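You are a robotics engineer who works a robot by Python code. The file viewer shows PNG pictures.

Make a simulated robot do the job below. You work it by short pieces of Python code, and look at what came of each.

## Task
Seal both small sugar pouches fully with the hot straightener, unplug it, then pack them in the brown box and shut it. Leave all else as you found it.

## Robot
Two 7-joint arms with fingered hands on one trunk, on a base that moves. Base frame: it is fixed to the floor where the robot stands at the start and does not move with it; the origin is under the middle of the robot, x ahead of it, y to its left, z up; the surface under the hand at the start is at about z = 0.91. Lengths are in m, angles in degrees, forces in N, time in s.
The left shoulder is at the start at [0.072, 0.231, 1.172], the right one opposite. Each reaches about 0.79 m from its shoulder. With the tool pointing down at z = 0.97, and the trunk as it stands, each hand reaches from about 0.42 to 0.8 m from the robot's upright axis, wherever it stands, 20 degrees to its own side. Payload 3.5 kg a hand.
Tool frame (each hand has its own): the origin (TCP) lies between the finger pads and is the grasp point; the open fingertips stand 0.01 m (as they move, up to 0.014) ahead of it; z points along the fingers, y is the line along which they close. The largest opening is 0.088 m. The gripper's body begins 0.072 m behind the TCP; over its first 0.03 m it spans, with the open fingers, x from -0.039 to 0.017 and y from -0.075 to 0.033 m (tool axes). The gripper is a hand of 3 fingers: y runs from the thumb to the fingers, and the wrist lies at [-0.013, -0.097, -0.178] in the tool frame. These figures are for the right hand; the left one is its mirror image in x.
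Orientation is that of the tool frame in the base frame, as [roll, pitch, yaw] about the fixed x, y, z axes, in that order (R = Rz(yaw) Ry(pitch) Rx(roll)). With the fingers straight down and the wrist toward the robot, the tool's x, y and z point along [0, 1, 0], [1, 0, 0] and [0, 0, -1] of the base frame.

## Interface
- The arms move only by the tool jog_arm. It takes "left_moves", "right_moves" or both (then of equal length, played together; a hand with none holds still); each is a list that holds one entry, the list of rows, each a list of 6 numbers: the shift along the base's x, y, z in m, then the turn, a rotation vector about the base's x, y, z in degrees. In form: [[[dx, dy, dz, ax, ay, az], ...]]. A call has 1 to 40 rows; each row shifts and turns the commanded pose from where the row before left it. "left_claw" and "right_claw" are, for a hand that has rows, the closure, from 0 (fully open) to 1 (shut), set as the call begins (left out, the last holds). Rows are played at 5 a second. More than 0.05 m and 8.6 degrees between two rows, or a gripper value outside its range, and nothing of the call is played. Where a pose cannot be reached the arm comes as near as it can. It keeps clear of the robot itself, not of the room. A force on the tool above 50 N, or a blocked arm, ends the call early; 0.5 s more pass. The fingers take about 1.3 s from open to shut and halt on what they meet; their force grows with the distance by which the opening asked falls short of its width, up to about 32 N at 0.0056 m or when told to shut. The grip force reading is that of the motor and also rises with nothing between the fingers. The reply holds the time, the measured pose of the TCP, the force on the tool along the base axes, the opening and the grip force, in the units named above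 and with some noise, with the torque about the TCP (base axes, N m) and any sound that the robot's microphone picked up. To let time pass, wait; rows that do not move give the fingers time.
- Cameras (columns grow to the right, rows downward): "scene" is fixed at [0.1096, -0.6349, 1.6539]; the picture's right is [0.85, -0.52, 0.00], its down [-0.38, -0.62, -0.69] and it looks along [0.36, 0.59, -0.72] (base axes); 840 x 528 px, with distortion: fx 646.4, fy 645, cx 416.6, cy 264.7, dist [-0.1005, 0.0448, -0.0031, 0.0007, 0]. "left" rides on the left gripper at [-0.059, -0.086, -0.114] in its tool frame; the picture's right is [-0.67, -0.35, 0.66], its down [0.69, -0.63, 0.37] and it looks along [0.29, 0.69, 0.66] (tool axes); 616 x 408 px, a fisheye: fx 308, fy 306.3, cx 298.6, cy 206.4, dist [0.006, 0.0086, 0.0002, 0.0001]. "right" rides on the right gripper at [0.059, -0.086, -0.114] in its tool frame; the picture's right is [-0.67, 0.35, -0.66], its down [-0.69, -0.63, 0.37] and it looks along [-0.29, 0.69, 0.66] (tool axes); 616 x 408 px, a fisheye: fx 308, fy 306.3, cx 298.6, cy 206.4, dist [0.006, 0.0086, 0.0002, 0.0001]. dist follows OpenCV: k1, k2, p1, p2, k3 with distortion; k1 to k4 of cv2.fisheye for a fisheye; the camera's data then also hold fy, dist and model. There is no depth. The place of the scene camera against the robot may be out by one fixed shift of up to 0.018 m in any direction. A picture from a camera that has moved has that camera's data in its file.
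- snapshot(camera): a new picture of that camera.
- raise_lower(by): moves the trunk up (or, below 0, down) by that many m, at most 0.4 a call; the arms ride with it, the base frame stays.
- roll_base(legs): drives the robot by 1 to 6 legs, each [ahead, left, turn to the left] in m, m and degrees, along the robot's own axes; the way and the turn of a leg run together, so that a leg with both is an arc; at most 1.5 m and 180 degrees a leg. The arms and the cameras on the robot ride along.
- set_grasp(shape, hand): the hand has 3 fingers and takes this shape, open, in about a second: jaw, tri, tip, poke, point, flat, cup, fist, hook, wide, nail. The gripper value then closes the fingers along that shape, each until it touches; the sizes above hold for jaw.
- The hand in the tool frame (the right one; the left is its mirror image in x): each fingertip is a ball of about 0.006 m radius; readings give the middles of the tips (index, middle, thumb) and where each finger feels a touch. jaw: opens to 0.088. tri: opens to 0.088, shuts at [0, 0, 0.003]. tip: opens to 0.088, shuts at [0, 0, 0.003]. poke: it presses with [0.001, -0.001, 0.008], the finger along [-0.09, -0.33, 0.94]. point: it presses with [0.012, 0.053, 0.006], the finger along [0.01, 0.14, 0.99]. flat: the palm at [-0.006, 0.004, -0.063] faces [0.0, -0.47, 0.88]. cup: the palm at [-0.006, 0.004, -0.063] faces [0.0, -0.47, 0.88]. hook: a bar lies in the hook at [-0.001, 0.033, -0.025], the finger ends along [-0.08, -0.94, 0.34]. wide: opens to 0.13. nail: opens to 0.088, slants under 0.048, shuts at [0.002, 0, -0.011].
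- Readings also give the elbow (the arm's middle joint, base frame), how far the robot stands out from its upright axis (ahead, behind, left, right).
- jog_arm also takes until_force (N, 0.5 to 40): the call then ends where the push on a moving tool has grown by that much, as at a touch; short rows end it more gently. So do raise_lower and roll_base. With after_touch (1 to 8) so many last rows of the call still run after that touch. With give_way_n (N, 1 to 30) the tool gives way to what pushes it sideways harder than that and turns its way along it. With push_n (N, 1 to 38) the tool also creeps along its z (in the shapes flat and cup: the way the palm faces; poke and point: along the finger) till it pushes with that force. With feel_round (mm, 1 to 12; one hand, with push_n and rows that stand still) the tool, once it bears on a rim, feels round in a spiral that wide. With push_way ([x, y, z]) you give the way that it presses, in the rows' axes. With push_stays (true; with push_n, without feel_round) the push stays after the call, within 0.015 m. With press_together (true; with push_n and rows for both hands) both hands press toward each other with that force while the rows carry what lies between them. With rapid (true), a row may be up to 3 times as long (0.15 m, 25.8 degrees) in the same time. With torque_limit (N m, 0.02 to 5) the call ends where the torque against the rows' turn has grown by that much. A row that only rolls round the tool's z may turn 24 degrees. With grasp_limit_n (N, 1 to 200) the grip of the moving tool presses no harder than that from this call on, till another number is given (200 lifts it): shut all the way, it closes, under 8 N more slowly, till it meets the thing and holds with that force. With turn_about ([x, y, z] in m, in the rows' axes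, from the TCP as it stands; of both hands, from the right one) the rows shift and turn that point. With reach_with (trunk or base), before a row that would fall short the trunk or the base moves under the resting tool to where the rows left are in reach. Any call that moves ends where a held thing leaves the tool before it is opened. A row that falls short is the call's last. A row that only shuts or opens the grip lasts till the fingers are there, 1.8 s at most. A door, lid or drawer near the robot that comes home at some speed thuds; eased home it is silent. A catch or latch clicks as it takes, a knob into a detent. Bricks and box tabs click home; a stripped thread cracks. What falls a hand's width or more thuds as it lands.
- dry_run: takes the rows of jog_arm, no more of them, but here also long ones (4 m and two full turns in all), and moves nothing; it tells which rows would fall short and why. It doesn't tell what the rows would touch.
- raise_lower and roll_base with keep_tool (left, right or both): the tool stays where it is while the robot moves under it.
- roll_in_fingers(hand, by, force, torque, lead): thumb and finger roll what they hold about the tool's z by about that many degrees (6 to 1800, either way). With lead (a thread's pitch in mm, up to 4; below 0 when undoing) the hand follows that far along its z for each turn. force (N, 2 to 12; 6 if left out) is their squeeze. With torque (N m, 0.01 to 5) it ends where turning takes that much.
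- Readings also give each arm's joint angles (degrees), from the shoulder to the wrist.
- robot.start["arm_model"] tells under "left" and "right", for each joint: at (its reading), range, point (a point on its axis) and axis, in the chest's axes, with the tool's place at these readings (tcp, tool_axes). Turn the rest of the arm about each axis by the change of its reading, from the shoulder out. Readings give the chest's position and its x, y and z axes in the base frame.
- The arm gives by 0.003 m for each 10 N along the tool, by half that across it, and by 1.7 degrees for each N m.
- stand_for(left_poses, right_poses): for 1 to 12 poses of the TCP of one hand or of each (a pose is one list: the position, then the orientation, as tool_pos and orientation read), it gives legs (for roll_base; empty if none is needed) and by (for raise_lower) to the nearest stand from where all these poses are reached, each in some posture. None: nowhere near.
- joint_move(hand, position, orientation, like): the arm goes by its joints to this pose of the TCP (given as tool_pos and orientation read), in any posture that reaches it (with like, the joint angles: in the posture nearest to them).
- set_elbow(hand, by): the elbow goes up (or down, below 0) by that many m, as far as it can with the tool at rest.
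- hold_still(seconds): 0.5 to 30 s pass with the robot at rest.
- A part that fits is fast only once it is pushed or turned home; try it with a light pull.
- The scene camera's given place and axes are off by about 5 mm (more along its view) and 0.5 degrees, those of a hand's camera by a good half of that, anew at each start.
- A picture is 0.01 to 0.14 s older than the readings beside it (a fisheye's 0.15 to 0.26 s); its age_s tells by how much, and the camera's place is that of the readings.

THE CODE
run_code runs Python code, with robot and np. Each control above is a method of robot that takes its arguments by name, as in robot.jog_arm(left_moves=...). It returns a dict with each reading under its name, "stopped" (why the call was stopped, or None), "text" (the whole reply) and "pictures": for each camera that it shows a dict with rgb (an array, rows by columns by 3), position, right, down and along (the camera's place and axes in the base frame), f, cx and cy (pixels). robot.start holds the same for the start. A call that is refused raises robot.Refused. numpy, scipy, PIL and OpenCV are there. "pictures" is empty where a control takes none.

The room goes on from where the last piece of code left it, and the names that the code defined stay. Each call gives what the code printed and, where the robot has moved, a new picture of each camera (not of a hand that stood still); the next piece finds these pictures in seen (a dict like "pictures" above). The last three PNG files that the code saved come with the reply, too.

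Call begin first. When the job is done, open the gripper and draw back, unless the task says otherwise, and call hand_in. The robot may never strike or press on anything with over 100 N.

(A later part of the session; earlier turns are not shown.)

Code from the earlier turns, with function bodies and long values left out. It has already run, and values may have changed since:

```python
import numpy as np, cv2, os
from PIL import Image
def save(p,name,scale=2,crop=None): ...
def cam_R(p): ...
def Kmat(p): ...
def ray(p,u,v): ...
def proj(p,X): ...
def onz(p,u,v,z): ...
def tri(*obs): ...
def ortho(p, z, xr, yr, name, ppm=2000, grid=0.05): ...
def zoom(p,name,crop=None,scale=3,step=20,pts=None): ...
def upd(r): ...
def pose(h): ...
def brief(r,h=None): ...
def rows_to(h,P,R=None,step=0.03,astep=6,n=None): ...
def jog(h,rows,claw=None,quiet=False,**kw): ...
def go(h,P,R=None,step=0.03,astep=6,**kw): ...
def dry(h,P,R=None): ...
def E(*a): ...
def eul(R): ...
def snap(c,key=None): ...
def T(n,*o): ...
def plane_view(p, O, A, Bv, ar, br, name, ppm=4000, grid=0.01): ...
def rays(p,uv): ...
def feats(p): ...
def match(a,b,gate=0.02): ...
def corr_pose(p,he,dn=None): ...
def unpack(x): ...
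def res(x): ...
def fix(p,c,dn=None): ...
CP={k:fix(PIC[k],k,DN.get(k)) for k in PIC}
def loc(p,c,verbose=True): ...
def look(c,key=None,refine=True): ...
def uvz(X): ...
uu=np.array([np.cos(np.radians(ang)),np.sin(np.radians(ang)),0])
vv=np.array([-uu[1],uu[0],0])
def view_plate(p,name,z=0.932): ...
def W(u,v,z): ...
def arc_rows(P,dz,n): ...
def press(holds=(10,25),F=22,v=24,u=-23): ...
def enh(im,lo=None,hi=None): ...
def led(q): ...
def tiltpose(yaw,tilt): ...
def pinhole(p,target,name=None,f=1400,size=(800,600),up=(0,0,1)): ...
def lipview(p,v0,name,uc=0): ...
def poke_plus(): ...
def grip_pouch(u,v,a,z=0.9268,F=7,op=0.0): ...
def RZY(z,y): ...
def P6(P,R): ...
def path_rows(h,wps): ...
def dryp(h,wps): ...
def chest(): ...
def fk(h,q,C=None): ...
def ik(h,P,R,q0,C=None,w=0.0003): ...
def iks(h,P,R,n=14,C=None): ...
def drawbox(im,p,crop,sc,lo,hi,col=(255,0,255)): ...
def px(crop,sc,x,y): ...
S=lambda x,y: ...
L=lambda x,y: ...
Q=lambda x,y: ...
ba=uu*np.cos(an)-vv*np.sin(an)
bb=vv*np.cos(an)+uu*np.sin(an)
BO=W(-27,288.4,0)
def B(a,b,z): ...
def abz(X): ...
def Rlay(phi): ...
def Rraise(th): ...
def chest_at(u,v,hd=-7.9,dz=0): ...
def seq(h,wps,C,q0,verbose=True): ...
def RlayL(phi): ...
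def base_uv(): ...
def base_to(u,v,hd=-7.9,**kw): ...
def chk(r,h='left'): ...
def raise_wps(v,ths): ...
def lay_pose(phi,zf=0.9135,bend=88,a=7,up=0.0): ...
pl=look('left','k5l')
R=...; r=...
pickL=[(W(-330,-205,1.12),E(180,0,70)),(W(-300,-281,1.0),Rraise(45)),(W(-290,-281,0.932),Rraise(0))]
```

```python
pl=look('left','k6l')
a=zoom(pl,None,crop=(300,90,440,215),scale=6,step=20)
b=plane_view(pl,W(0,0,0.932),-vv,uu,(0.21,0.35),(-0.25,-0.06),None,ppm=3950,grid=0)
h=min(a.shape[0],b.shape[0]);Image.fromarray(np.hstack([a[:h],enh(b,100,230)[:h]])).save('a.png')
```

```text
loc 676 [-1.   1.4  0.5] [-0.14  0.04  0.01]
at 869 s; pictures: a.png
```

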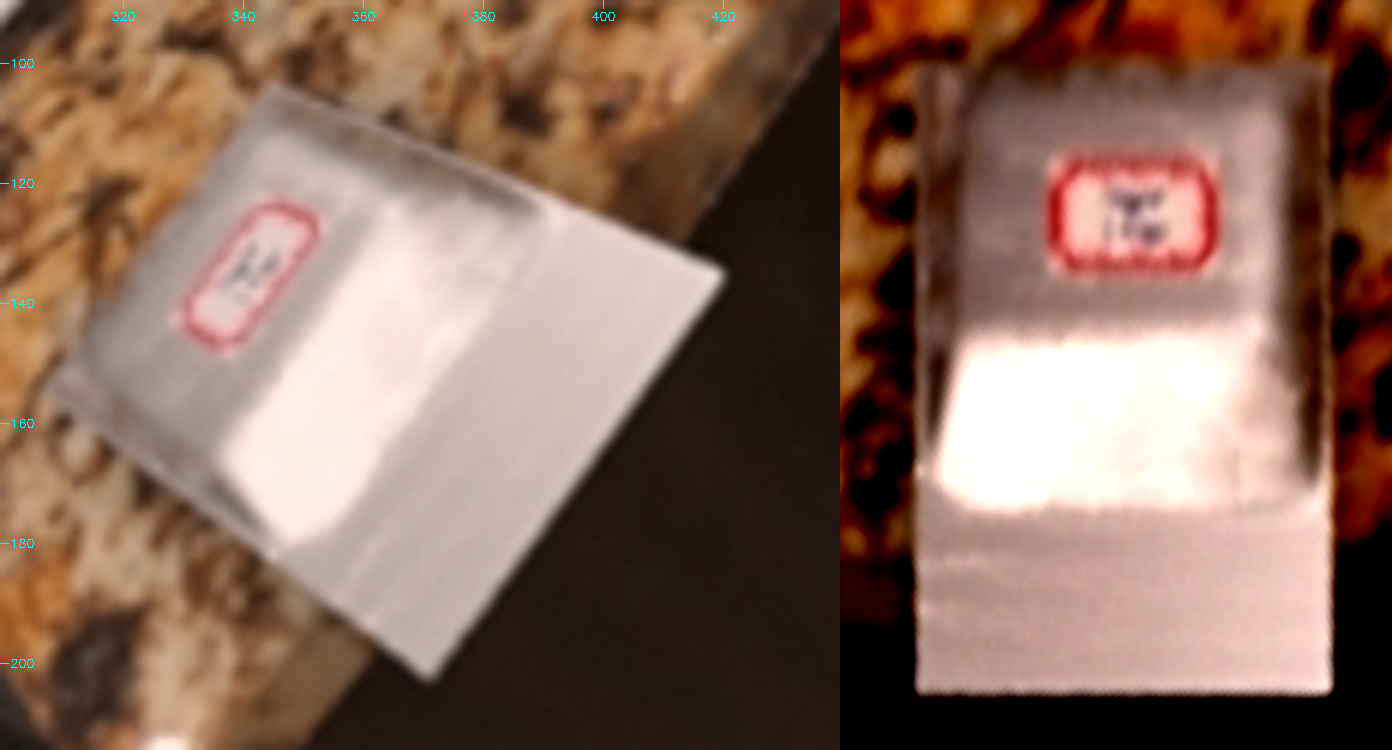

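```python
ok=True
for P,R in pickL:
    r=go('left',P,R,step=0.02,astep=5,quiet=True,claw=0.65)
    ok=chk(r)
    if not ok: break
if ok:
    r=go('left',W(-247,-282,0.931),Rraise(0),step=0.01,quiet=True);chk(r)
    r=go('left',W(-203,-282.5,0.931),Rraise(0),step=0.005,quiet=True,until_force=3);ok=chk(r)
if ok:
    robot.hold_still(seconds=0.5);a=snap('left')
    r=jog('left',[[0]*6]*6,claw=1.0,grasp_limit_n=200)
    b=snap('left')
    Image.fromarray(np.hstack([zoom(a,None,crop=(190,100,490,400),scale=2.2),zoom(b,None,crop=(190,100,490,400),scale=2.2)])).save('a.png')
```

```text
[-330.3 -203.1 1121.2] [-180.0, -0.1, 69.9] F [-0.4, 1.1, 0.1] gap 0.0288 q [  93.   71.  -54.  121.  110. -101.   91.]  
[-300.3 -281.5 1000.2] [134.7, 0.2, 82.1] F [0.1, 0.7, -0.4] gap 0.0286 q [  70.   46.  -76.  131.   29. -122.  135.]  
[-290.2 -281.4  931.7] [90.3, -0.2, 82.0] F [-1.2, 0.2, 0.5] gap 0.0286 q [  56.   33.  -91.   95.  -32. -126.  157.]  
[-246.9 -281.8  931.2] [90.0, 0.3, 82.0] F [-0.1, 0.3, 0.0] gap 0.0286 q [  57.   31.  -87.   86.  -35. -118.  158.]  
[-204.  -282.3  929.4] [90.1, 0.2, 82.1] F [0.3, -0.4, -0.7] gap 0.0286 q [  59.   28.  -86.   76.  -35. -111.  161.]  
t 882.3 stopped: None
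  left [0.1499, -0.7635, 0.9295] [89.9, 0.2, 81.9] F [0.5, 0.2, 2.3] T [-0.03, -0.05, -0.04] gap 0.0 grip 31.8 q [59.4, 28.0, -86.2, 76.0, -35.5, -111.4, 161.4] elb [-0.1092, -0.4914, 0.9798]
   | left_mean force: [0.06, -0.05, 0.83]
   | left_touch: [[-0.0052, -0.0002, 0.0044], [0.0088, 0.0004, 0.0023], [-0.0006, -0.0012, 0.0025]]
   | right_mean force: [0.15, -0.11, 0.17]
   | left joints allow a turn about the tool's z of: [190.0, -30.0]
at 882 s; pictures: scene, left, a.png
```

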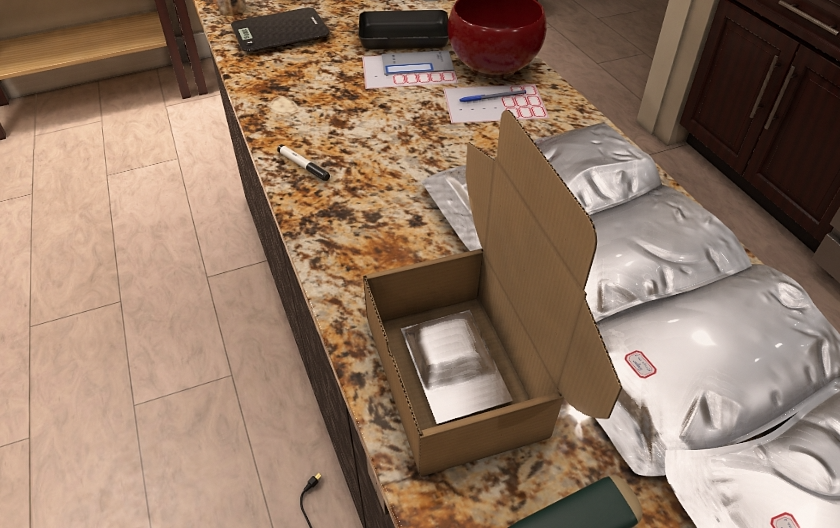

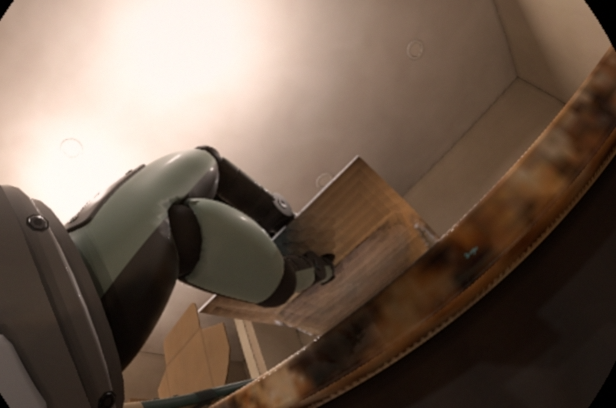

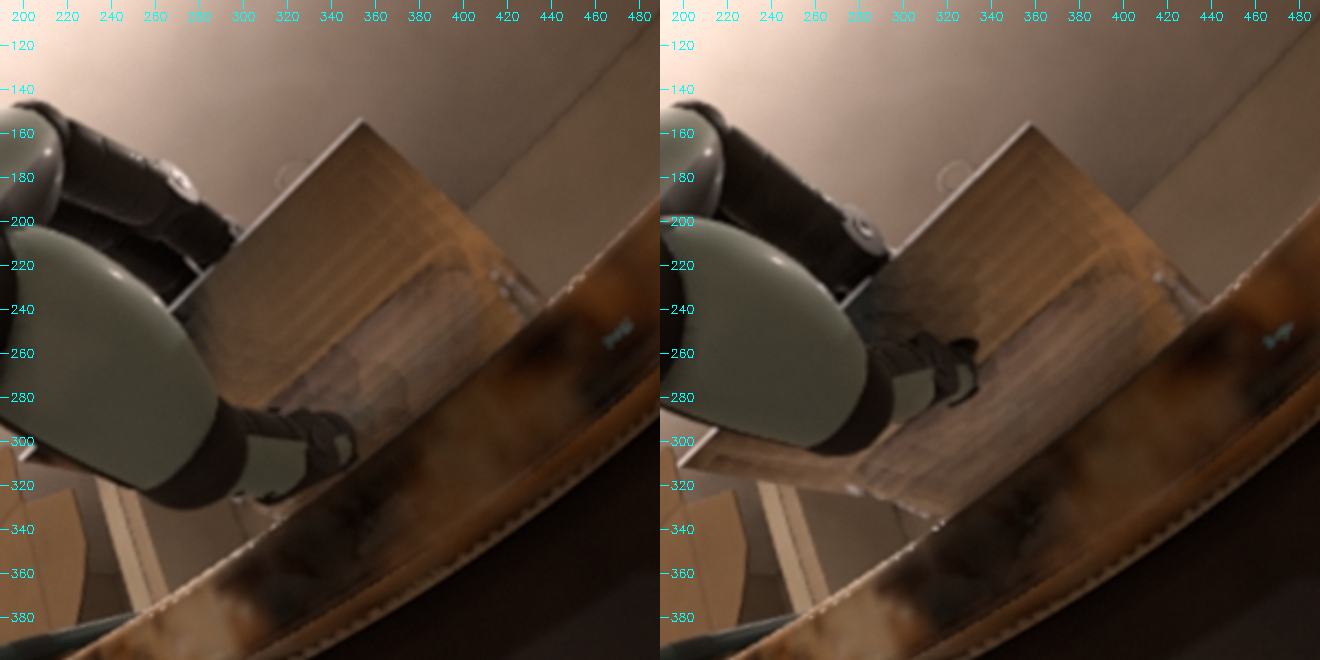

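```python
r=jog('left',path_rows('left',raise_wps(-282,np.arange(2,41,2))),quiet=True);chk(r)
r=jog('left',path_rows('left',raise_wps(-282,np.arange(42,91,2))),quiet=True);chk(r);print(r.get('left_touch'))
r=go('left',W(-135,-275,1.08),Rraise(90),step=0.006,quiet=True);chk(r)
r=robot.hold_still(seconds=1.0);print(r['left_mean force'])
if r['left_mean force'][2]<-1.5:
    r=base_to(-720,-260,keep_tool='left');chk(r)
    r=go('left',W(-135,-136,1.16),E(180,0,70),step=0.008,astep=3,quiet=True);chk(r)
    r=base_to(-680,-120,keep_tool='left');chk(r)
    r=go('left',W(-130,-60,1.17),E(180,0,60),step=0.01,astep=3,quiet=True);chk(r)
    r=base_to(-630,-20,keep_tool='left');chk(r);print(r.get('left_touch'))
```

```text
[-168.1 -281.2 1006.1] [130.2, -0.4, 82.1] F [-0.2, 0.0, -1.2] gap 0.0 q [ 78.  44. -77. 104.  16. -91. 125.]  
[-129.4 -282.6 1038.3] [179.9, 0.1, 82.3] F [0.5, 0.2, -1.6] gap 0.0 q [ 97.  36. -68.  66.  88. -86.  78.]  
[[-0.0057, -0.0004, 0.0032], [0.0097, -0.0001, 0.0031], [0.0005, -0.001, 0.0022]]
[-134.9 -275.  1080.8] [179.8, 0.1, 82.2] F [0.5, 0.6, -2.4] gap 0.0 q [101.  39. -68.  66.  93. -89.  78.]  
[-0.05, 0.2, -1.9]
base [-723.7 -258.2   -7.9] None []
[-134.3 -272.6 1081.3] [-180.0, -0.2, 81.9] F [0.6, 0.2, -0.4] gap 0.0 q [107.  33. -73.  81.  97. -99. 102.]  
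[-136.4 -134.3 1160.1] [-180.0, -0.2, 70.2] F [-1.1, 0.0, -2.4] gap 0.0 q [103.  56. -62.  89. 108. -98.  75.]  
base [-680.2 -116.6   -7.7] None []
[-135.  -134.5 1157.8] [-179.9, -0.2, 70.2] F [0.9, 0.5, -1.3] gap 0.0 q [ 113.   39.  -68.   88.  108. -101.   94.]  
[-130.9  -59.8 1169.6] [179.8, 0.1, 60.2] F [-0.3, 0.2, -2.0] gap 0.0 q [106.  52. -60.  94. 110. -98.  75.]  
base [-625.7  -24.8   -8.4] None []
[-131.3  -62.6 1170.4] [179.8, 0.0, 60.0] F [-2.1, -0.3, -2.5] gap 0.0 q [114.  41. -66.  95. 111. -99.  91.]  
[[-0.0051, -0.0011, 0.0025], [0.0102, 0.0001, 0.0028], [0.001, -0.0021, 0.0021]]
at 912 s; pictures: scene, right, left
```

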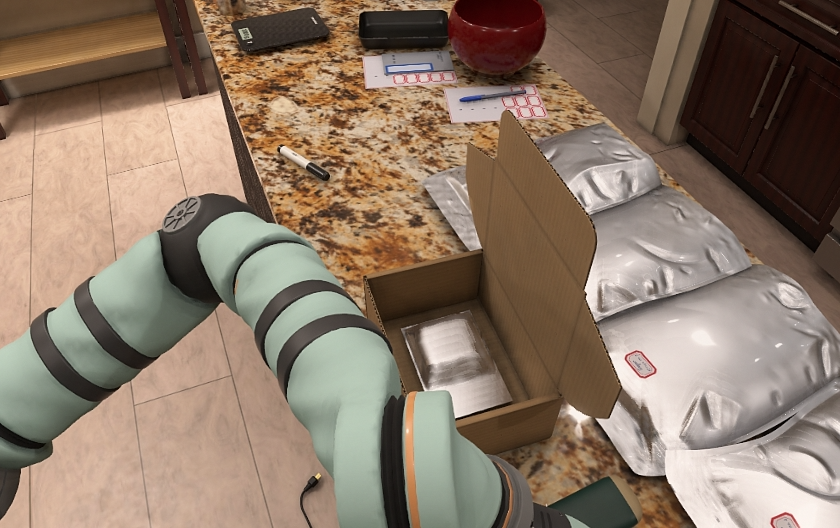

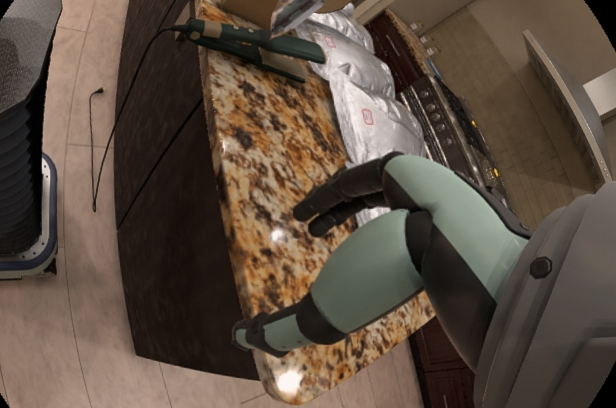

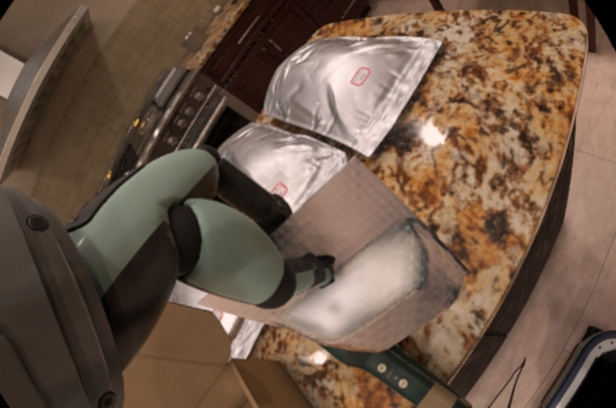

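```python
ok=True
for P,R in [(W(-120,100,1.17),E(180,0,25)),(B(-40,-20,1.16),RlayL(20)),(B(-10,-5,1.14),RlayL(30))]:
    r=go('left',P,R,step=0.008,astep=2.5,quiet=True);ok=chk(r)
    if not ok: break
r=go('right',W(-260,-60,1.12),E(180,0,150),step=0.02,astep=5,quiet=True);chk(r,'right')
if ok:
    for P,R in [(B(6,0,1.10),RlayL(38)),lay_pose(52,zf=0.950,bend=84,a=6,up=0.02),lay_pose(64,zf=0.950,bend=84,a=6,up=0.012)]:
        r=go('left',P,R,step=0.005,astep=2,quiet=True,until_force=3);ok=chk(r)
        if not ok: break
r=robot.hold_still(seconds=0.8);print(r['left_mean force'],abz(pose('left')[0]))
c=look('right','k7r');zoom(c,'b.png',crop=(250,0,616,260),scale=3.5)
```

```text
[-120.1  101.1 1170.7] [180.0, 0.2, 24.9] F [-0.2, 0.0, -1.4] gap 0.0 q [ 92.  63. -45.  97. 130. -96.  31.]  
[ -69.3  274.2 1159. ] [-160.0, 0.0, -13.2] F [0.0, 0.4, -2.3] gap 0.0 q [  99.   60.  -53.   58.  161. -143.  -10.]  
[ -36.8  283.  1139.6] [-150.1, 0.1, -13.6] F [0.2, 0.5, -2.6] gap 0.0 q [ 100.   52.  -55.   49.  150. -146.  -15.]  
[-261.1  -59.7 1119.9] [179.9, 0.2, 150.0] F [0.0, 0.4, -0.8] gap 0.0649 q [ 87.  55. -40. 126. 122. -94.  53.]  
[ -20.5  289.  1099.8] [-141.7, -0.1, -13.6] F [-0.4, 0.1, -1.7] gap 0.0 q [  96.   49.  -54.   51.  137. -142.  -19.]  
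[ -22.   273.8 1057.7] [-128.6, -0.1, -13.7] F [-0.2, 0.7, -1.7] gap 0.0 q [  92.   46.  -58.   60.  127. -142.  -11.]  
[ -23.7  259.7 1034.4] [-115.6, 0.0, -13.5] F [-0.6, -0.2, -1.5] gap 0.0 q [  92.   42.  -66.   63.  122. -144.   -4.]  
[-0.2, 0.31, -2.07] [   6.1  -28.2 1034.4]
loc 1066 [ 0.6 -0.4 -0.3] [ 0.02 -0.15  0.04]
at 934 s; pictures: scene, right, left, b.png
```

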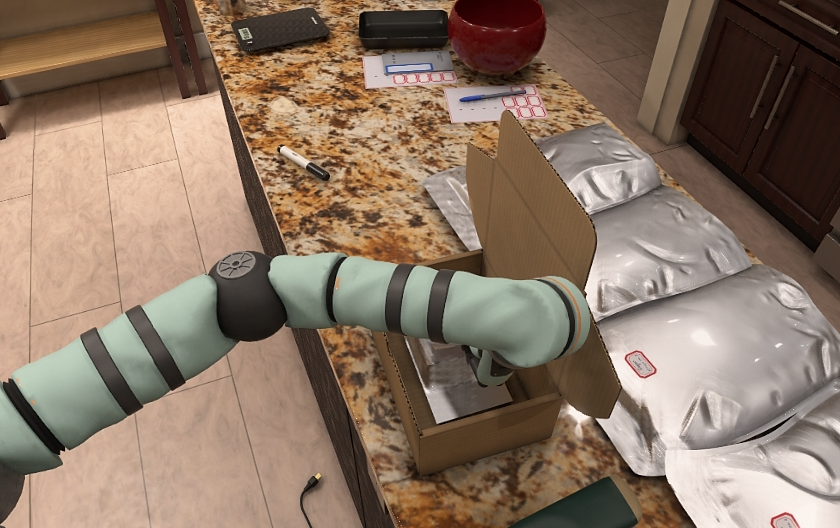

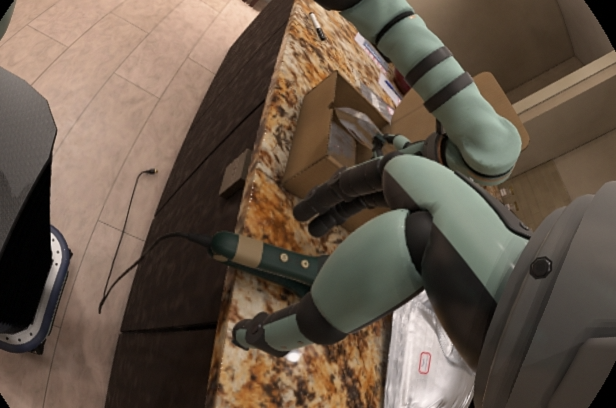

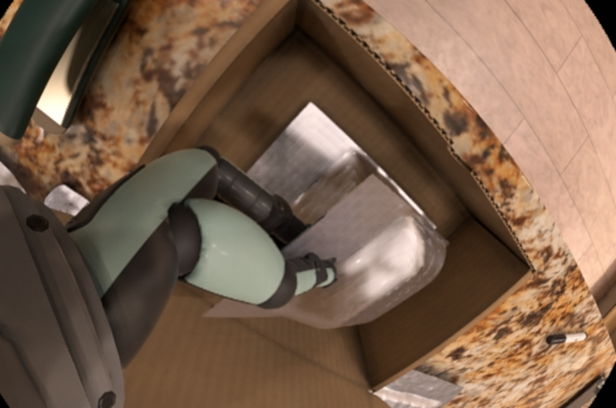

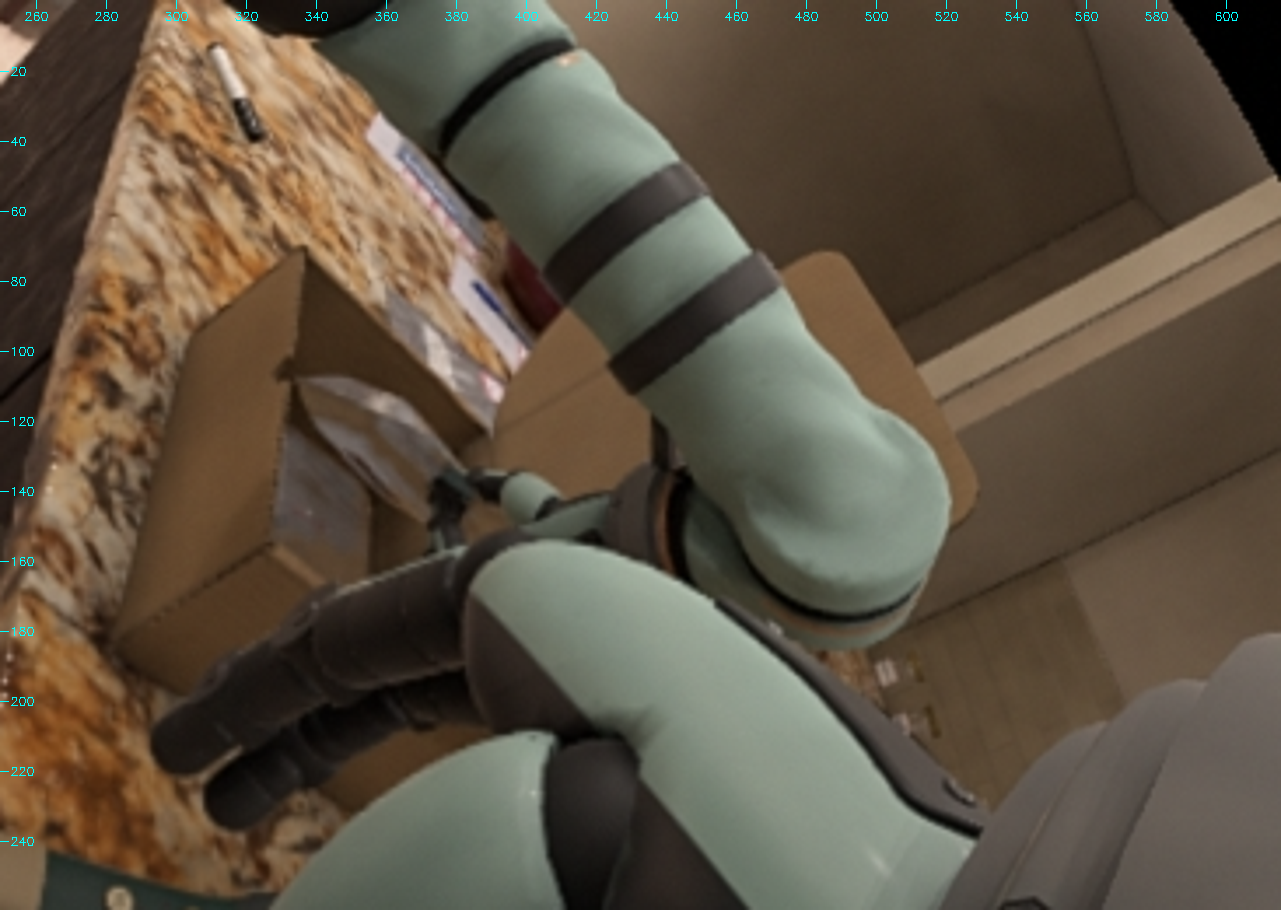

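```python
P,R=lay_pose(66,zf=0.950,bend=84,a=6,up=-0.008);print(abz(P))
r=go('left',P,R,step=0.003,astep=1.5,quiet=True,until_force=4);chk(r)
r=robot.hold_still(seconds=0.8);print(r['left_mean force'],abz(pose('left')[0]))
a=snap('left')
if r['left_mean force'][2]>-1.6:
    r=jog('left',[[0]*6]*4,claw=0.8,quiet=True);chk(r);print(r.get('left_touch'),r['left_mean force'])
    r=go('left',B(6,-40,0.995),RlayL(48),step=0.003,astep=1.5,quiet=True,until_force=4);chk(r);print(r.get('left_touch'))
b=snap('left')
Image.fromarray(np.hstack([a['rgb'],b['rgb']])).save('a.png')
```

```text
[   6.   -30.  1009.8]
[ -24.6  256.8 1010.3] [-114.1, 0.1, -13.3] F [0.2, 0.4, -1.4] gap 0.0 q [  90.   41.  -66.   63.  118. -142.   -4.]  
[0.09, -0.22, -1.03] [   5.5  -31.3 1010.3]
[ -25.1  256.7 1010.5] [-114.1, 0.1, -13.3] F [0.4, 0.0, 0.1] gap 0.019 q [  90.   41.  -66.   63.  118. -142.   -4.]  
[None, [0.0108, 0.0114, 0.003], None] [0.18, 0.21, -0.87]
[-24.7 250.1 994.9] [-132.0, 0.0, -13.6] F [-0.1, -0.6, 0.5] gap 0.0185 q [  85.   44.  -56.   63.  120. -133.  -14.]  
None
at 942 s; pictures: scene, left, a.png
```

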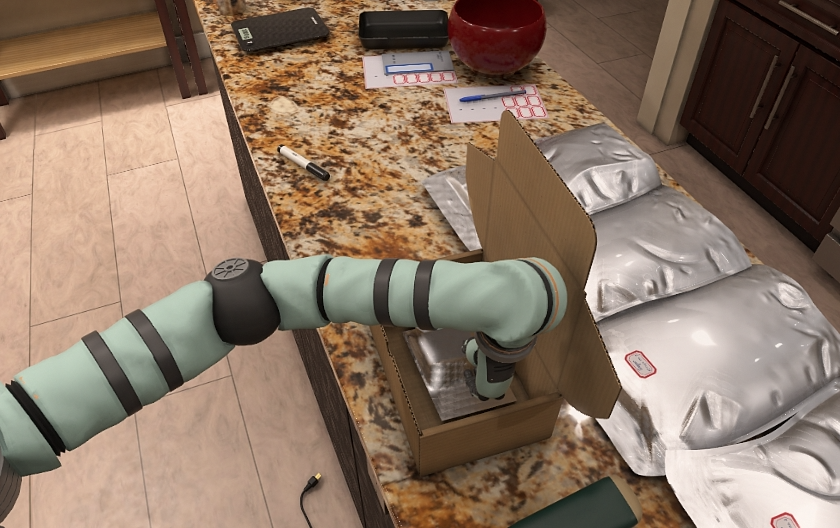

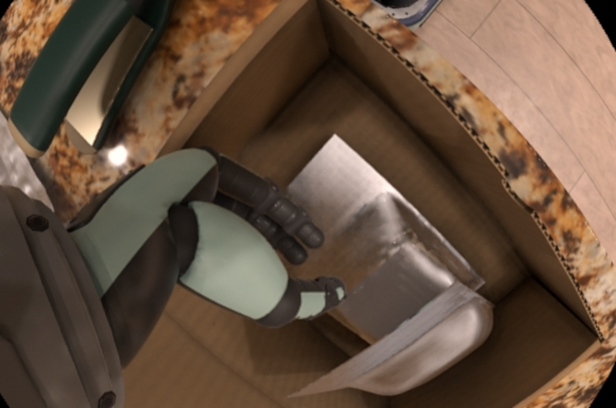

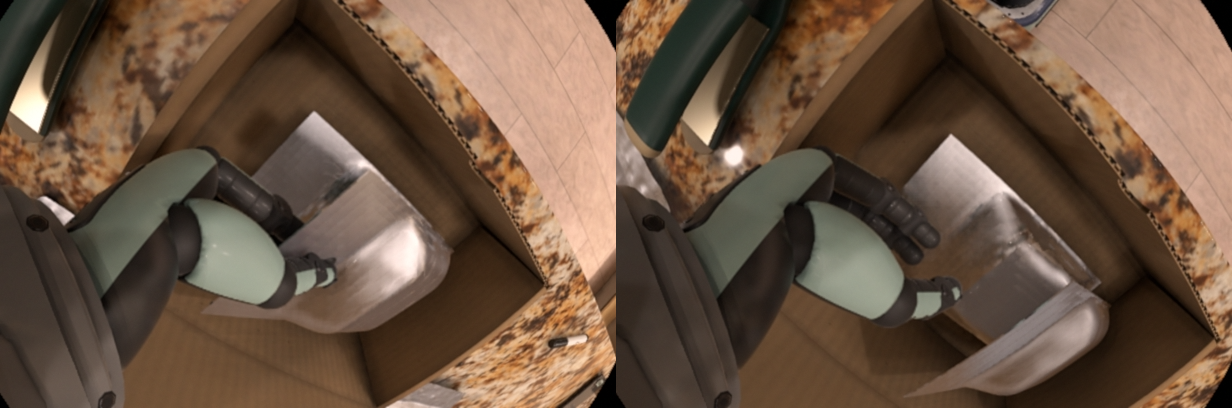

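```python
r=go('left',B(6,-55,1.02),RlayL(45),step=0.004,quiet=True,until_force=3);chk(r)
r=go('left',B(-10,-50,1.10),RlayL(25),step=0.008,quiet=True);chk(r)
robot.hold_still(seconds=0.5)
pl=look('left','k8l');pr=look('right','k8r');ps=fix(snap('scene','s7'),'s');CP['s7']=ps
zoom(pl,'a.png',crop=(280,60,616,408),scale=3.5);zoom(pr,'b.png',crop=(280,50,430,200),scale=7);zoom(ps,'c.png',crop=(350,240,570,480),scale=5)
```

```text
[ -26.9  232.  1020.3] [-134.6, 0.0, -13.7] F [0.0, -1.0, 0.1] gap 0.0185 q [  89.   44.  -56.   62.  125. -135.  -11.]  
[ -41.4  240.2 1098.6] [-155.3, 0.3, -13.5] F [-0.3, 0.2, 0.5] gap 0.0185 q [  94.   51.  -50.   58.  146. -137.  -13.]  
loc 1015 [-0.   1.8 -0.1] [-0.15  0.08 -0.03]
loc 1159 [ 0.8 -0.7 -0.4] [ 0.04 -0.14  0.04]
at 947 s; pictures: scene, left, a.png, b.png, c.png
```

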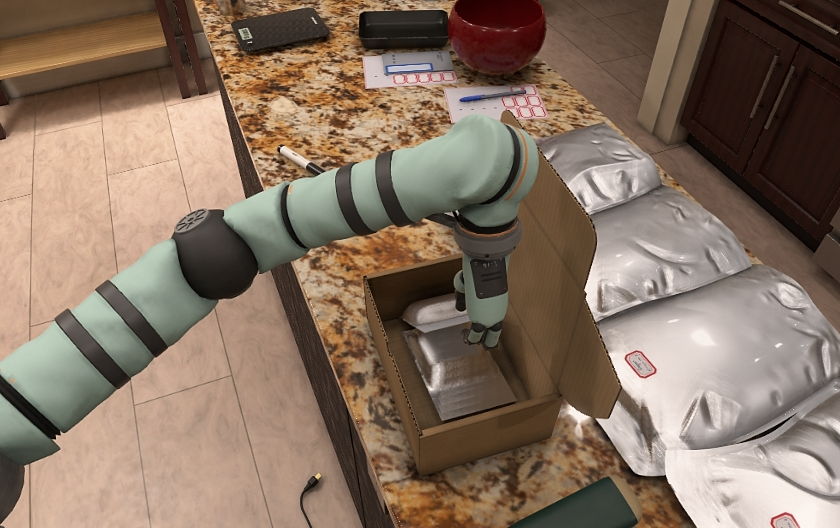

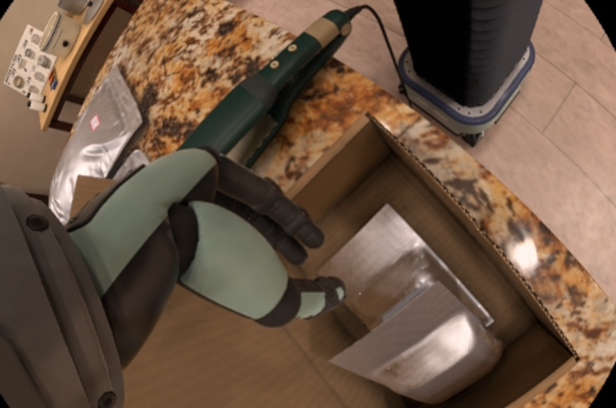

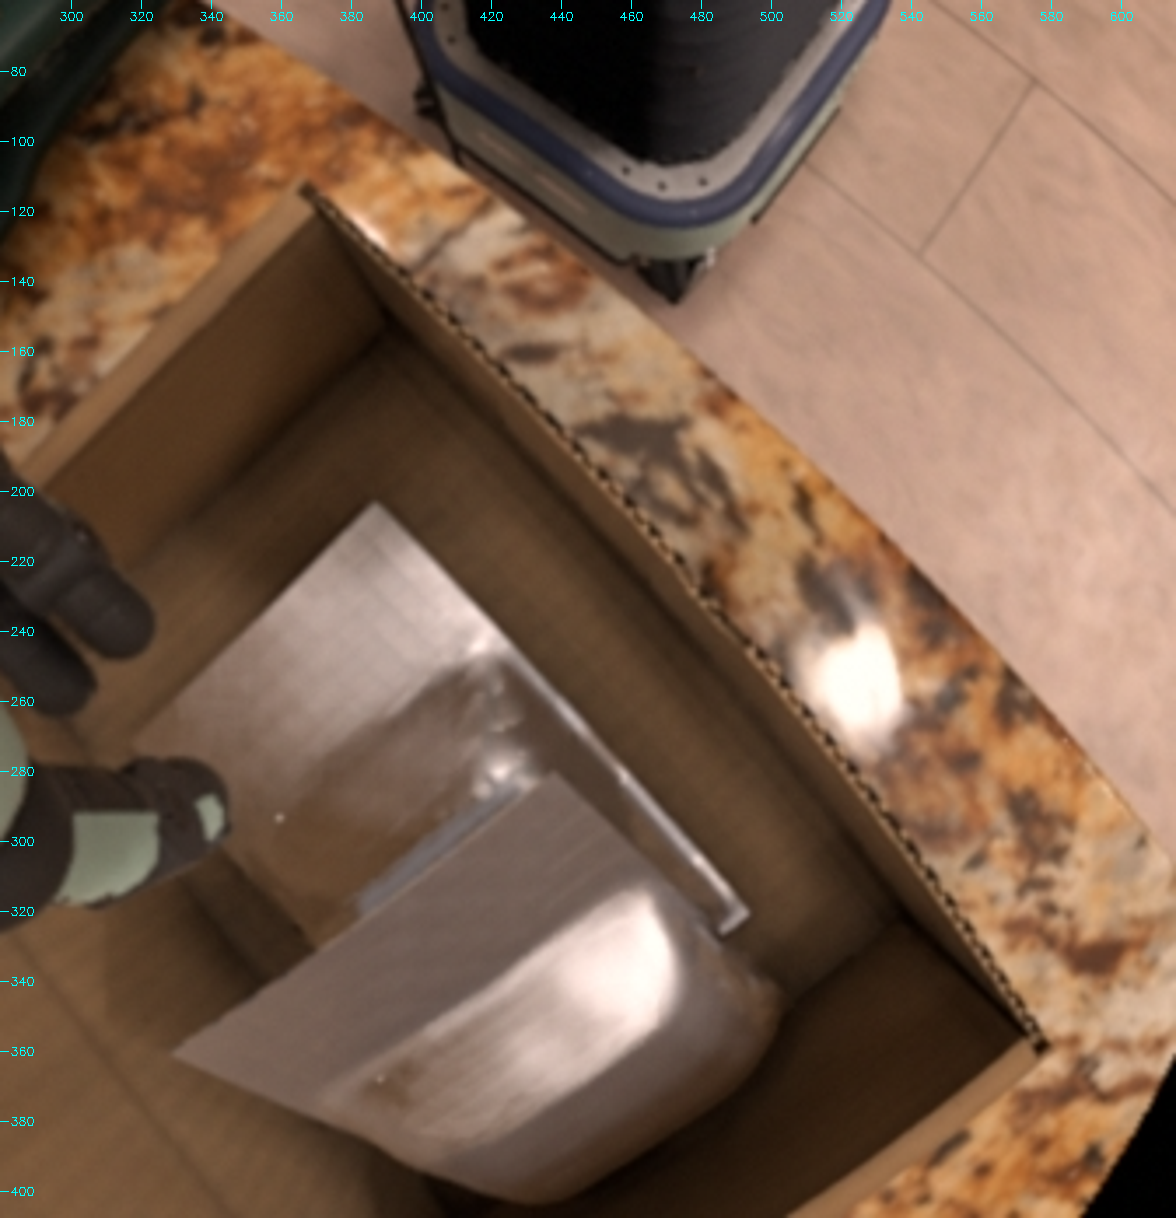

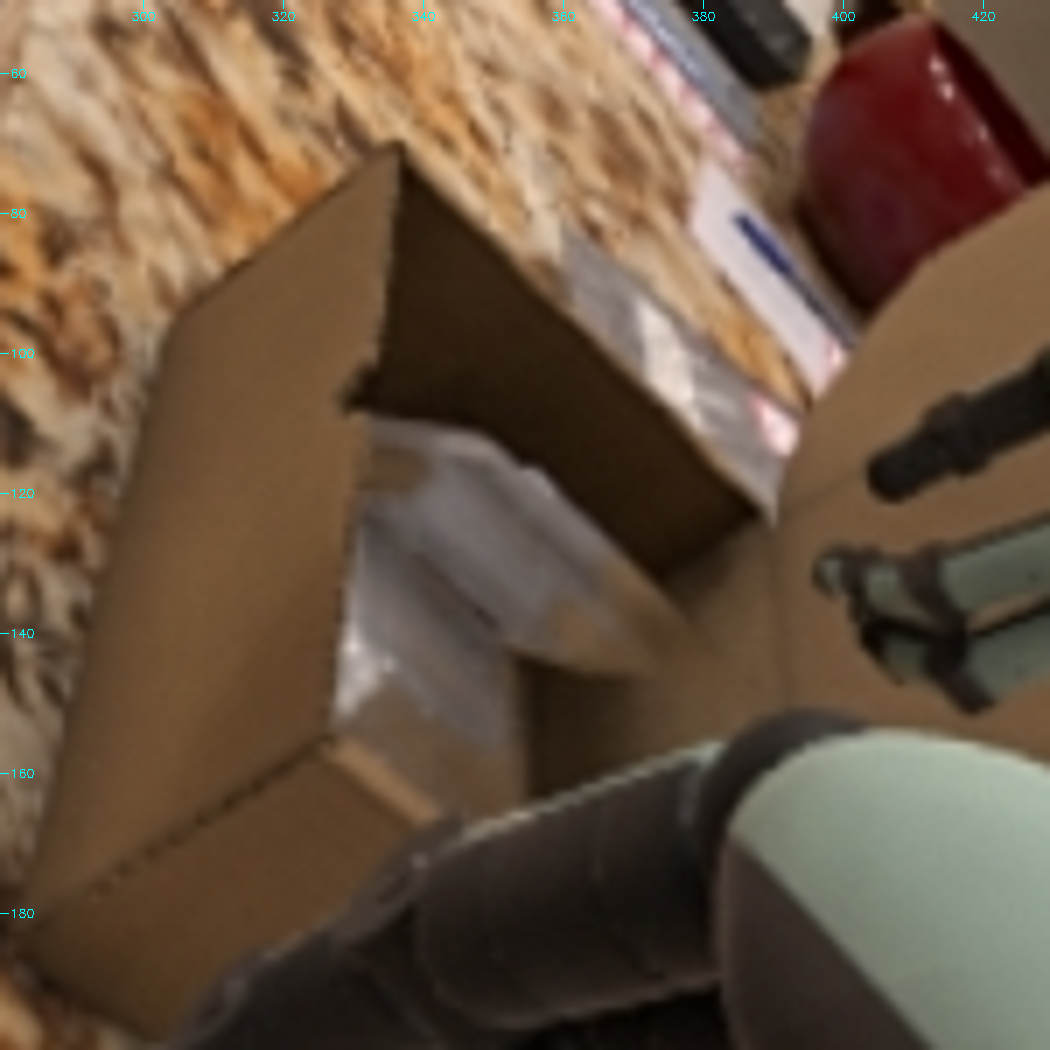

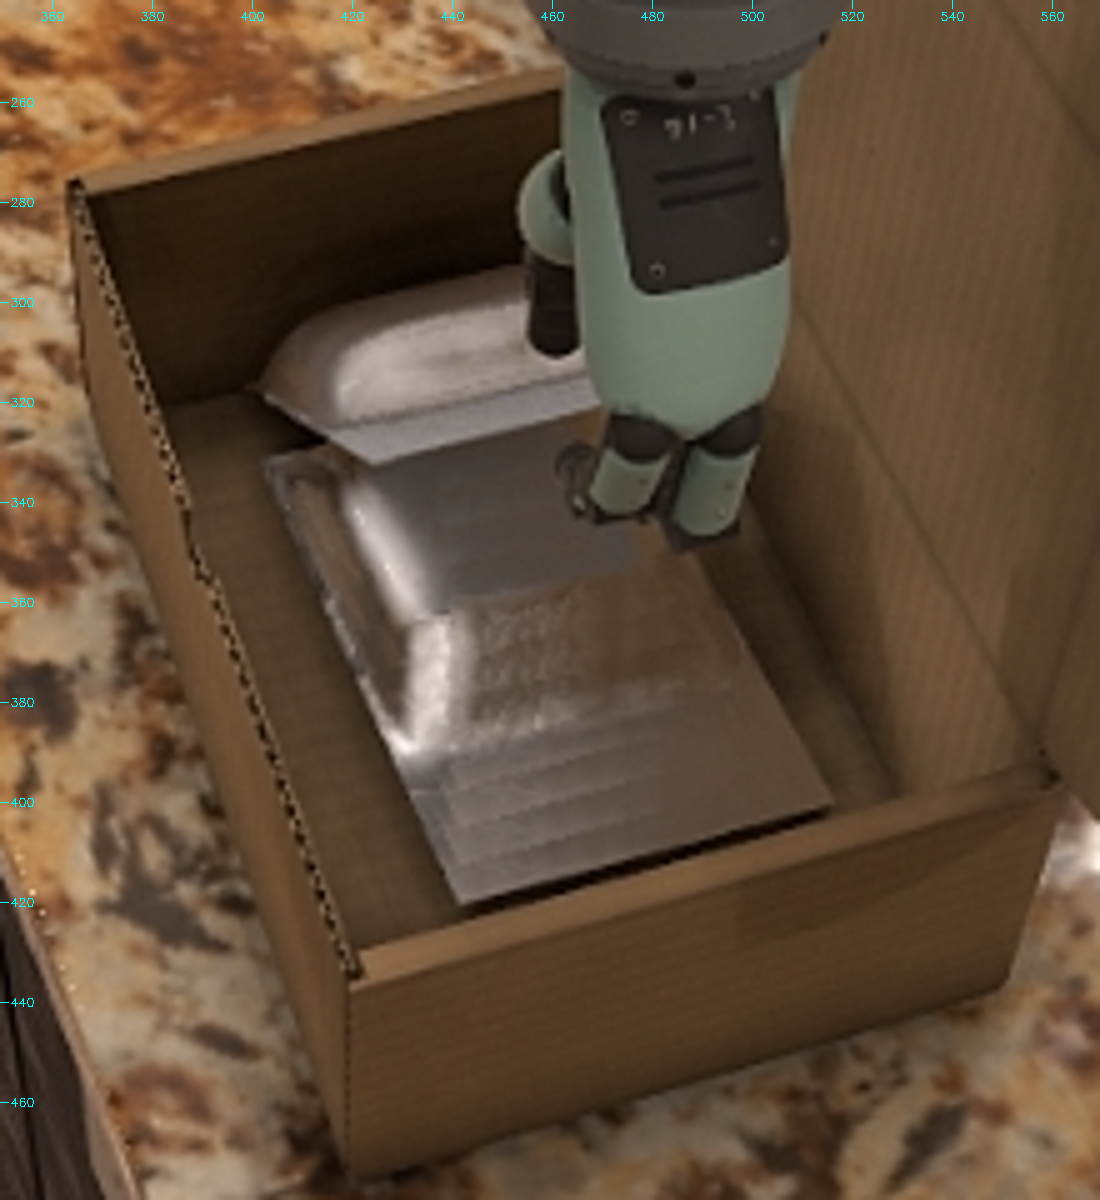

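```python
Lk=lambda x,y:(CP['k8l'],*px((280,60),3.5,x,y))
Rk=lambda x,y:(CP['k8r'],*px((280,50),7,x,y))
Sk=lambda x,y:(CP['s7'],*px((350,240),5,x,y))
M1,e=tri(Lk(552,771),Sk(375,465),Rk(537,468));print('mouth front',abz(M1),e)
M2,e=tri(Lk(172,1053),Rk(705,632));print('mouth back',abz(M2),e,np.linalg.norm(M2-M1))
B1,e=tri(Lk(782,995),Sk(245,388));print('bottom front',abz(B1),e,np.linalg.norm(B1-M1))
for nm,o in [('p2 mouth front',[Lk(376,501),Sk(461,904)]),('p2 bottom front',[Lk(750,914),Sk(262,460)]),('p2 mouth back',[Lk(130,748),Sk(833,804)])]:
    X,e=tri(*o);print(nm,abz(X),e)
```

```text
mouth front [ -40.8    2.6 1022.8] [[-0.1, -0.4], [-0.5, -0.6], [0.0, 0.5]]
mouth back [  45.7    7.3 1024.9] [[18.7, -5.4], [6.7, 4.0]] 0.08666260779920955
bottom front [-42.4 113.  923.5] [[1.3, -0.5], [1.0, 0.1]] 0.1484867501280266
p2 mouth front [-42.7 -76.3 938.5] [[-0.4, 0.2], [-0.3, 0.1]]
p2 bottom front [-47.6  84.3 926.6] [[-0.4, 0.2], [-0.3, -0.0]]
p2 mouth back [ 63.3 -72.4 929.2] [[0.7, -0.7], [0.7, -0.4]]
at 947 s; pictures: none, as the robot has not moved
```

```python
d=ray(CP['k8l'],*px((280,60),3.5,172,1053));o=CP['k8l']['position']
ts=np.linspace(0.1,0.4,3001);Xs=o+ts[:,None]*d;i=np.argmin(np.abs(np.linalg.norm(Xs-M1,axis=1)-0.105)+(((Xs-BO)@ba)<0)+10*(Xs[:,2]>1.06));M2=Xs[i];print(abz(M2))
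for i in np.where(np.abs(np.linalg.norm(Xs-M1,axis=1)-0.105)<0.00004)[0]: print(abz(Xs[i]))
Pt=np.array([0.3775,-0.6145,0.9272]);Rt=E(179.8,0,82.5)
plane_view(CP['a1l'],Pt+Rt.apply([0.0,0,0]),Rt.apply([0,1,0]),Rt.apply([0,0,-1]),(-0.14,0.09),(-0.02,0.2),'a.png',ppm=4500)
```

```text
[  64.1    3.4 1020.5]
[   7.3   -7.5 1115.6]
[  64.1    3.4 1020.5]
[  64.2    3.4 1020.4]
at 947 s; pictures: a.png
```

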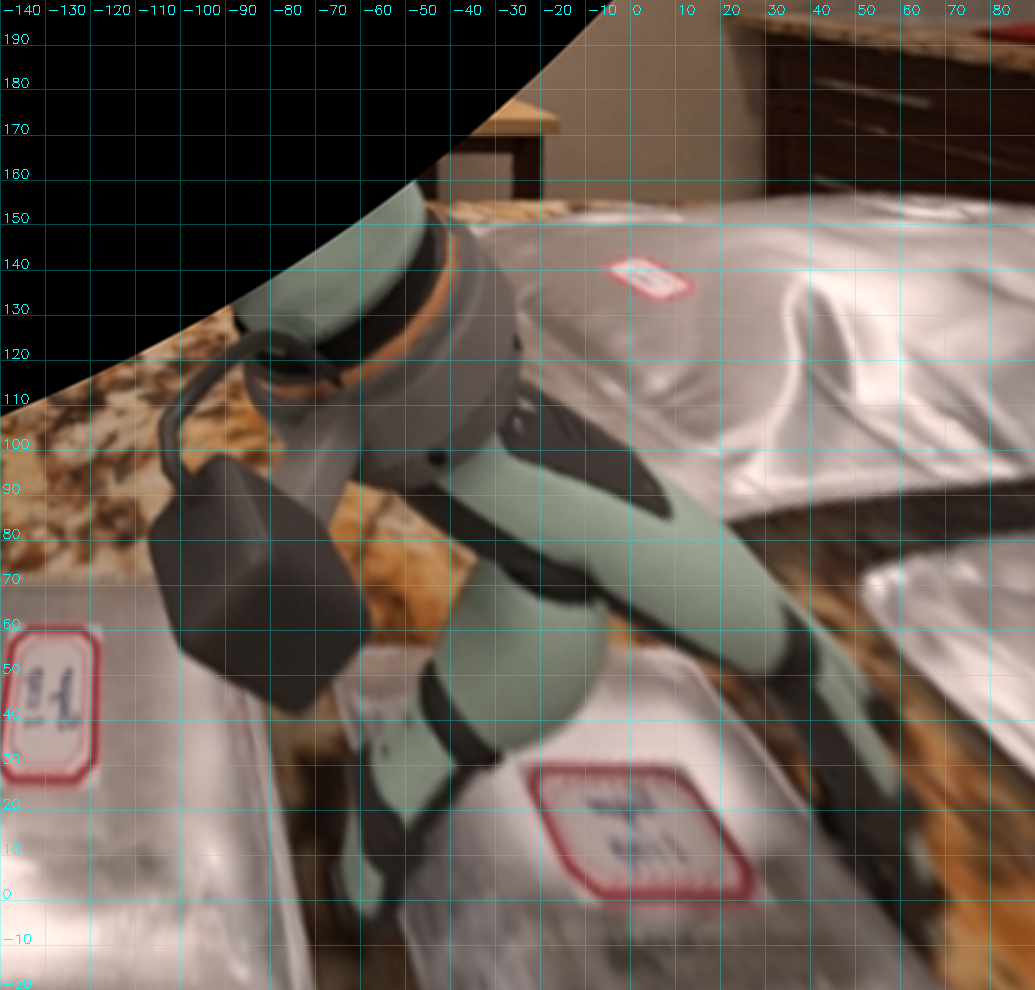

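```python
R=RlayL(47.5);zt=R.apply([0,0,1]);G=(M1+M2)/2+zt*0.029-ba*0.001;print(abz(G))
r=go('left',G-zt*0.07,R,step=0.008,astep=3,quiet=True,claw=0.62);chk(r)
r=go('left',G,R,step=0.005,quiet=True,until_force=2.5);ok=chk(r)
robot.hold_still(seconds=0.5);a=snap('left')
if ok:
    r=jog('left',[[0]*6]*6,claw=1.0,grasp_limit_n=200);b=snap('left')
    Image.fromarray(np.hstack([zoom(a,None,crop=(190,100,490,400),scale=2.2),zoom(b,None,crop=(190,100,490,400),scale=2.2)])).save('a.png')
```

```text
[  10.6   24.4 1002.1]
[ -19.8  258.7 1048.9] [-132.6, -0.1, -13.2] F [0.1, 0.7, 0.7] gap 0.0321 q [  92.   45.  -58.   58.  127. -138.  -14.]  
[ -11.6  312.7 1002.4] [-132.6, -0.1, -13.7] F [0.2, 0.0, 0.4] gap 0.0321 q [  83.   47.  -50.   56.  115. -132.  -25.]  
t 955.9 stopped: None
  left [0.4227, -0.1989, 1.0011] [-132.9, -0.1, -13.8] F [-0.3, -0.5, 0.4] T [-0.02, 0.01, -0.02] gap 0.0 grip 32.3 q [83.1, 46.8, -50.5, 56.5, 115.0, -132.1, -25.2] elb [0.1613, -0.1387, 1.1451]
   | left_mean force: [0.09, -0.15, -0.03]
   | left_touch: [[-0.005, -0.0009, 0.0036], [0.0095, -0.0007, 0.0031], [-0.0001, -0.0019, 0.0022]]
   | right_mean force: [0.13, 0.02, 0.23]
   | left joints allow a turn about the tool's z of: [30.0, -210.0]
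at 956 s; pictures: scene, left, a.png
```

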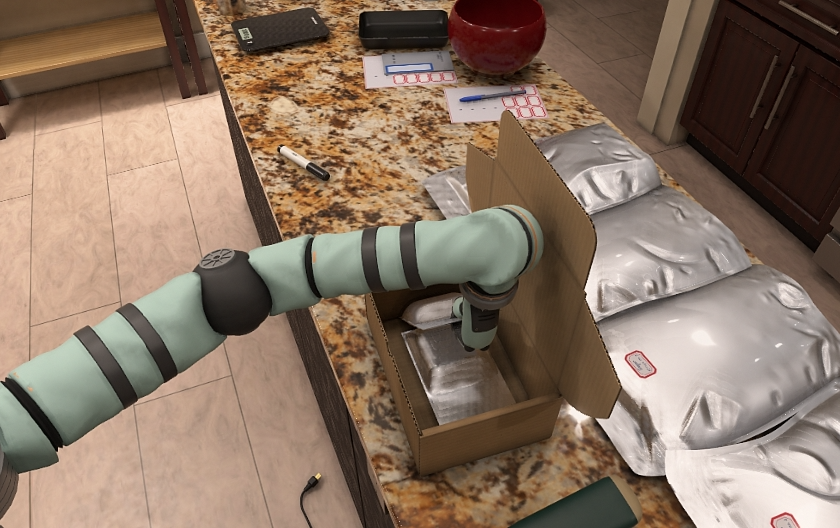

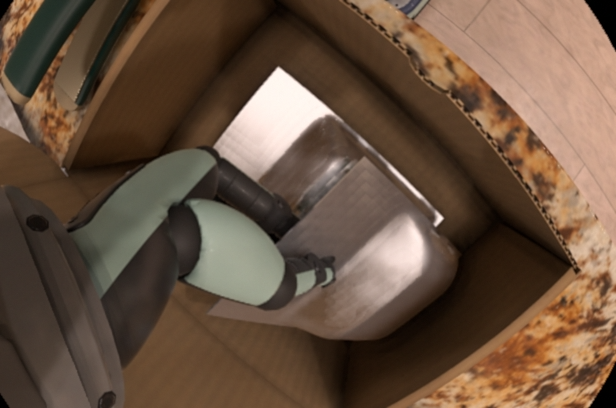

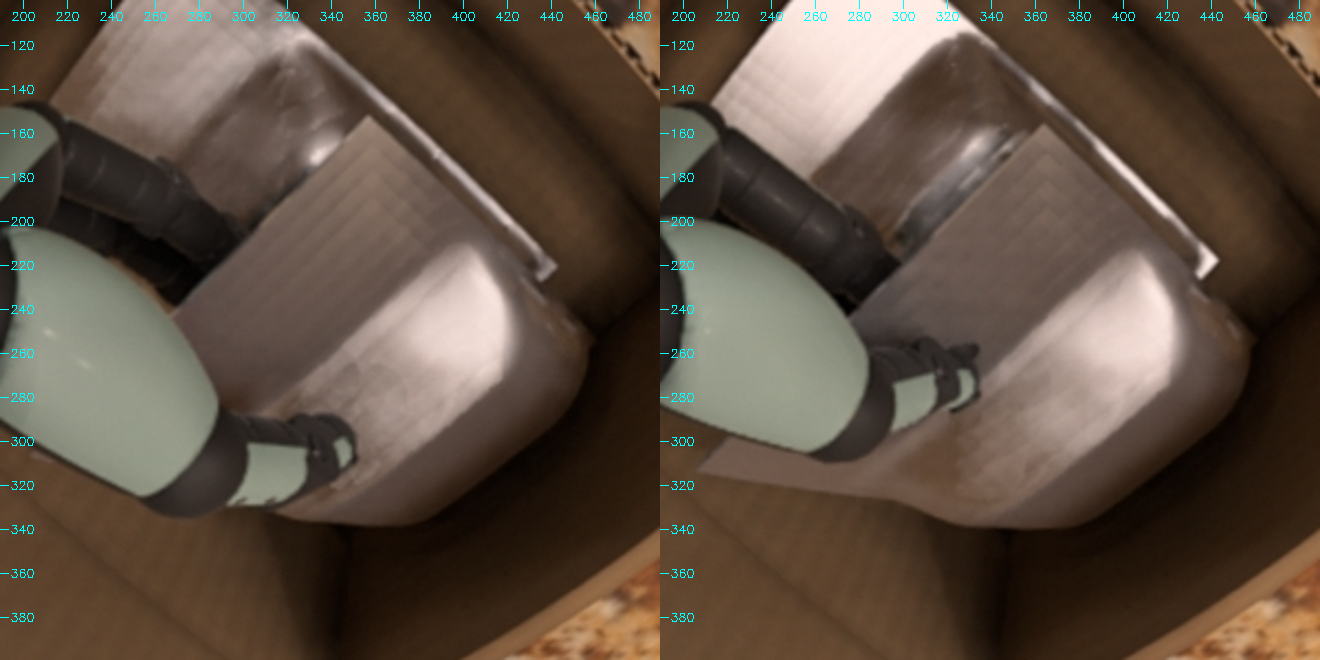

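```python
r=go('left',B(10,8,1.028),RlayL(50),step=0.003,astep=1.5,quiet=True);chk(r)
r=go('left',B(9,-30,1.05),RlayL(64),step=0.004,astep=1.5,quiet=True);chk(r)
r=robot.hold_still(seconds=0.8);print(r['left_mean force'],r['left_touch'])
pl=look('left','k9l');plane_view(pl,B(0,0,0.929),-bb,ba,(-0.14,0.14),(-0.1,0.1),'a.png',ppm=4000)
```

```text
[ -17.1  293.8 1029.4] [-130.0, -0.2, -13.5] F [-0.3, 0.2, -1.1] gap 0.0 q [  87.   46.  -54.   59.  120. -137.  -18.]  
[ -20.5  257.3 1049.3] [-115.5, -0.1, -13.5] F [-0.1, 0.1, -2.3] gap 0.0 q [  94.   41.  -66.   60.  122. -145.   -5.]  
[0.05, 0.09, -1.93] [[-0.0048, -0.001, 0.0041], [0.0082, -0.0025, 0.004], [-0.0015, -0.0028, 0.0006]]
loc 640 [-0.7  1.8  0.9] [-0.05  0.17 -0.1 ]
at 962 s; pictures: scene, left, a.png
```

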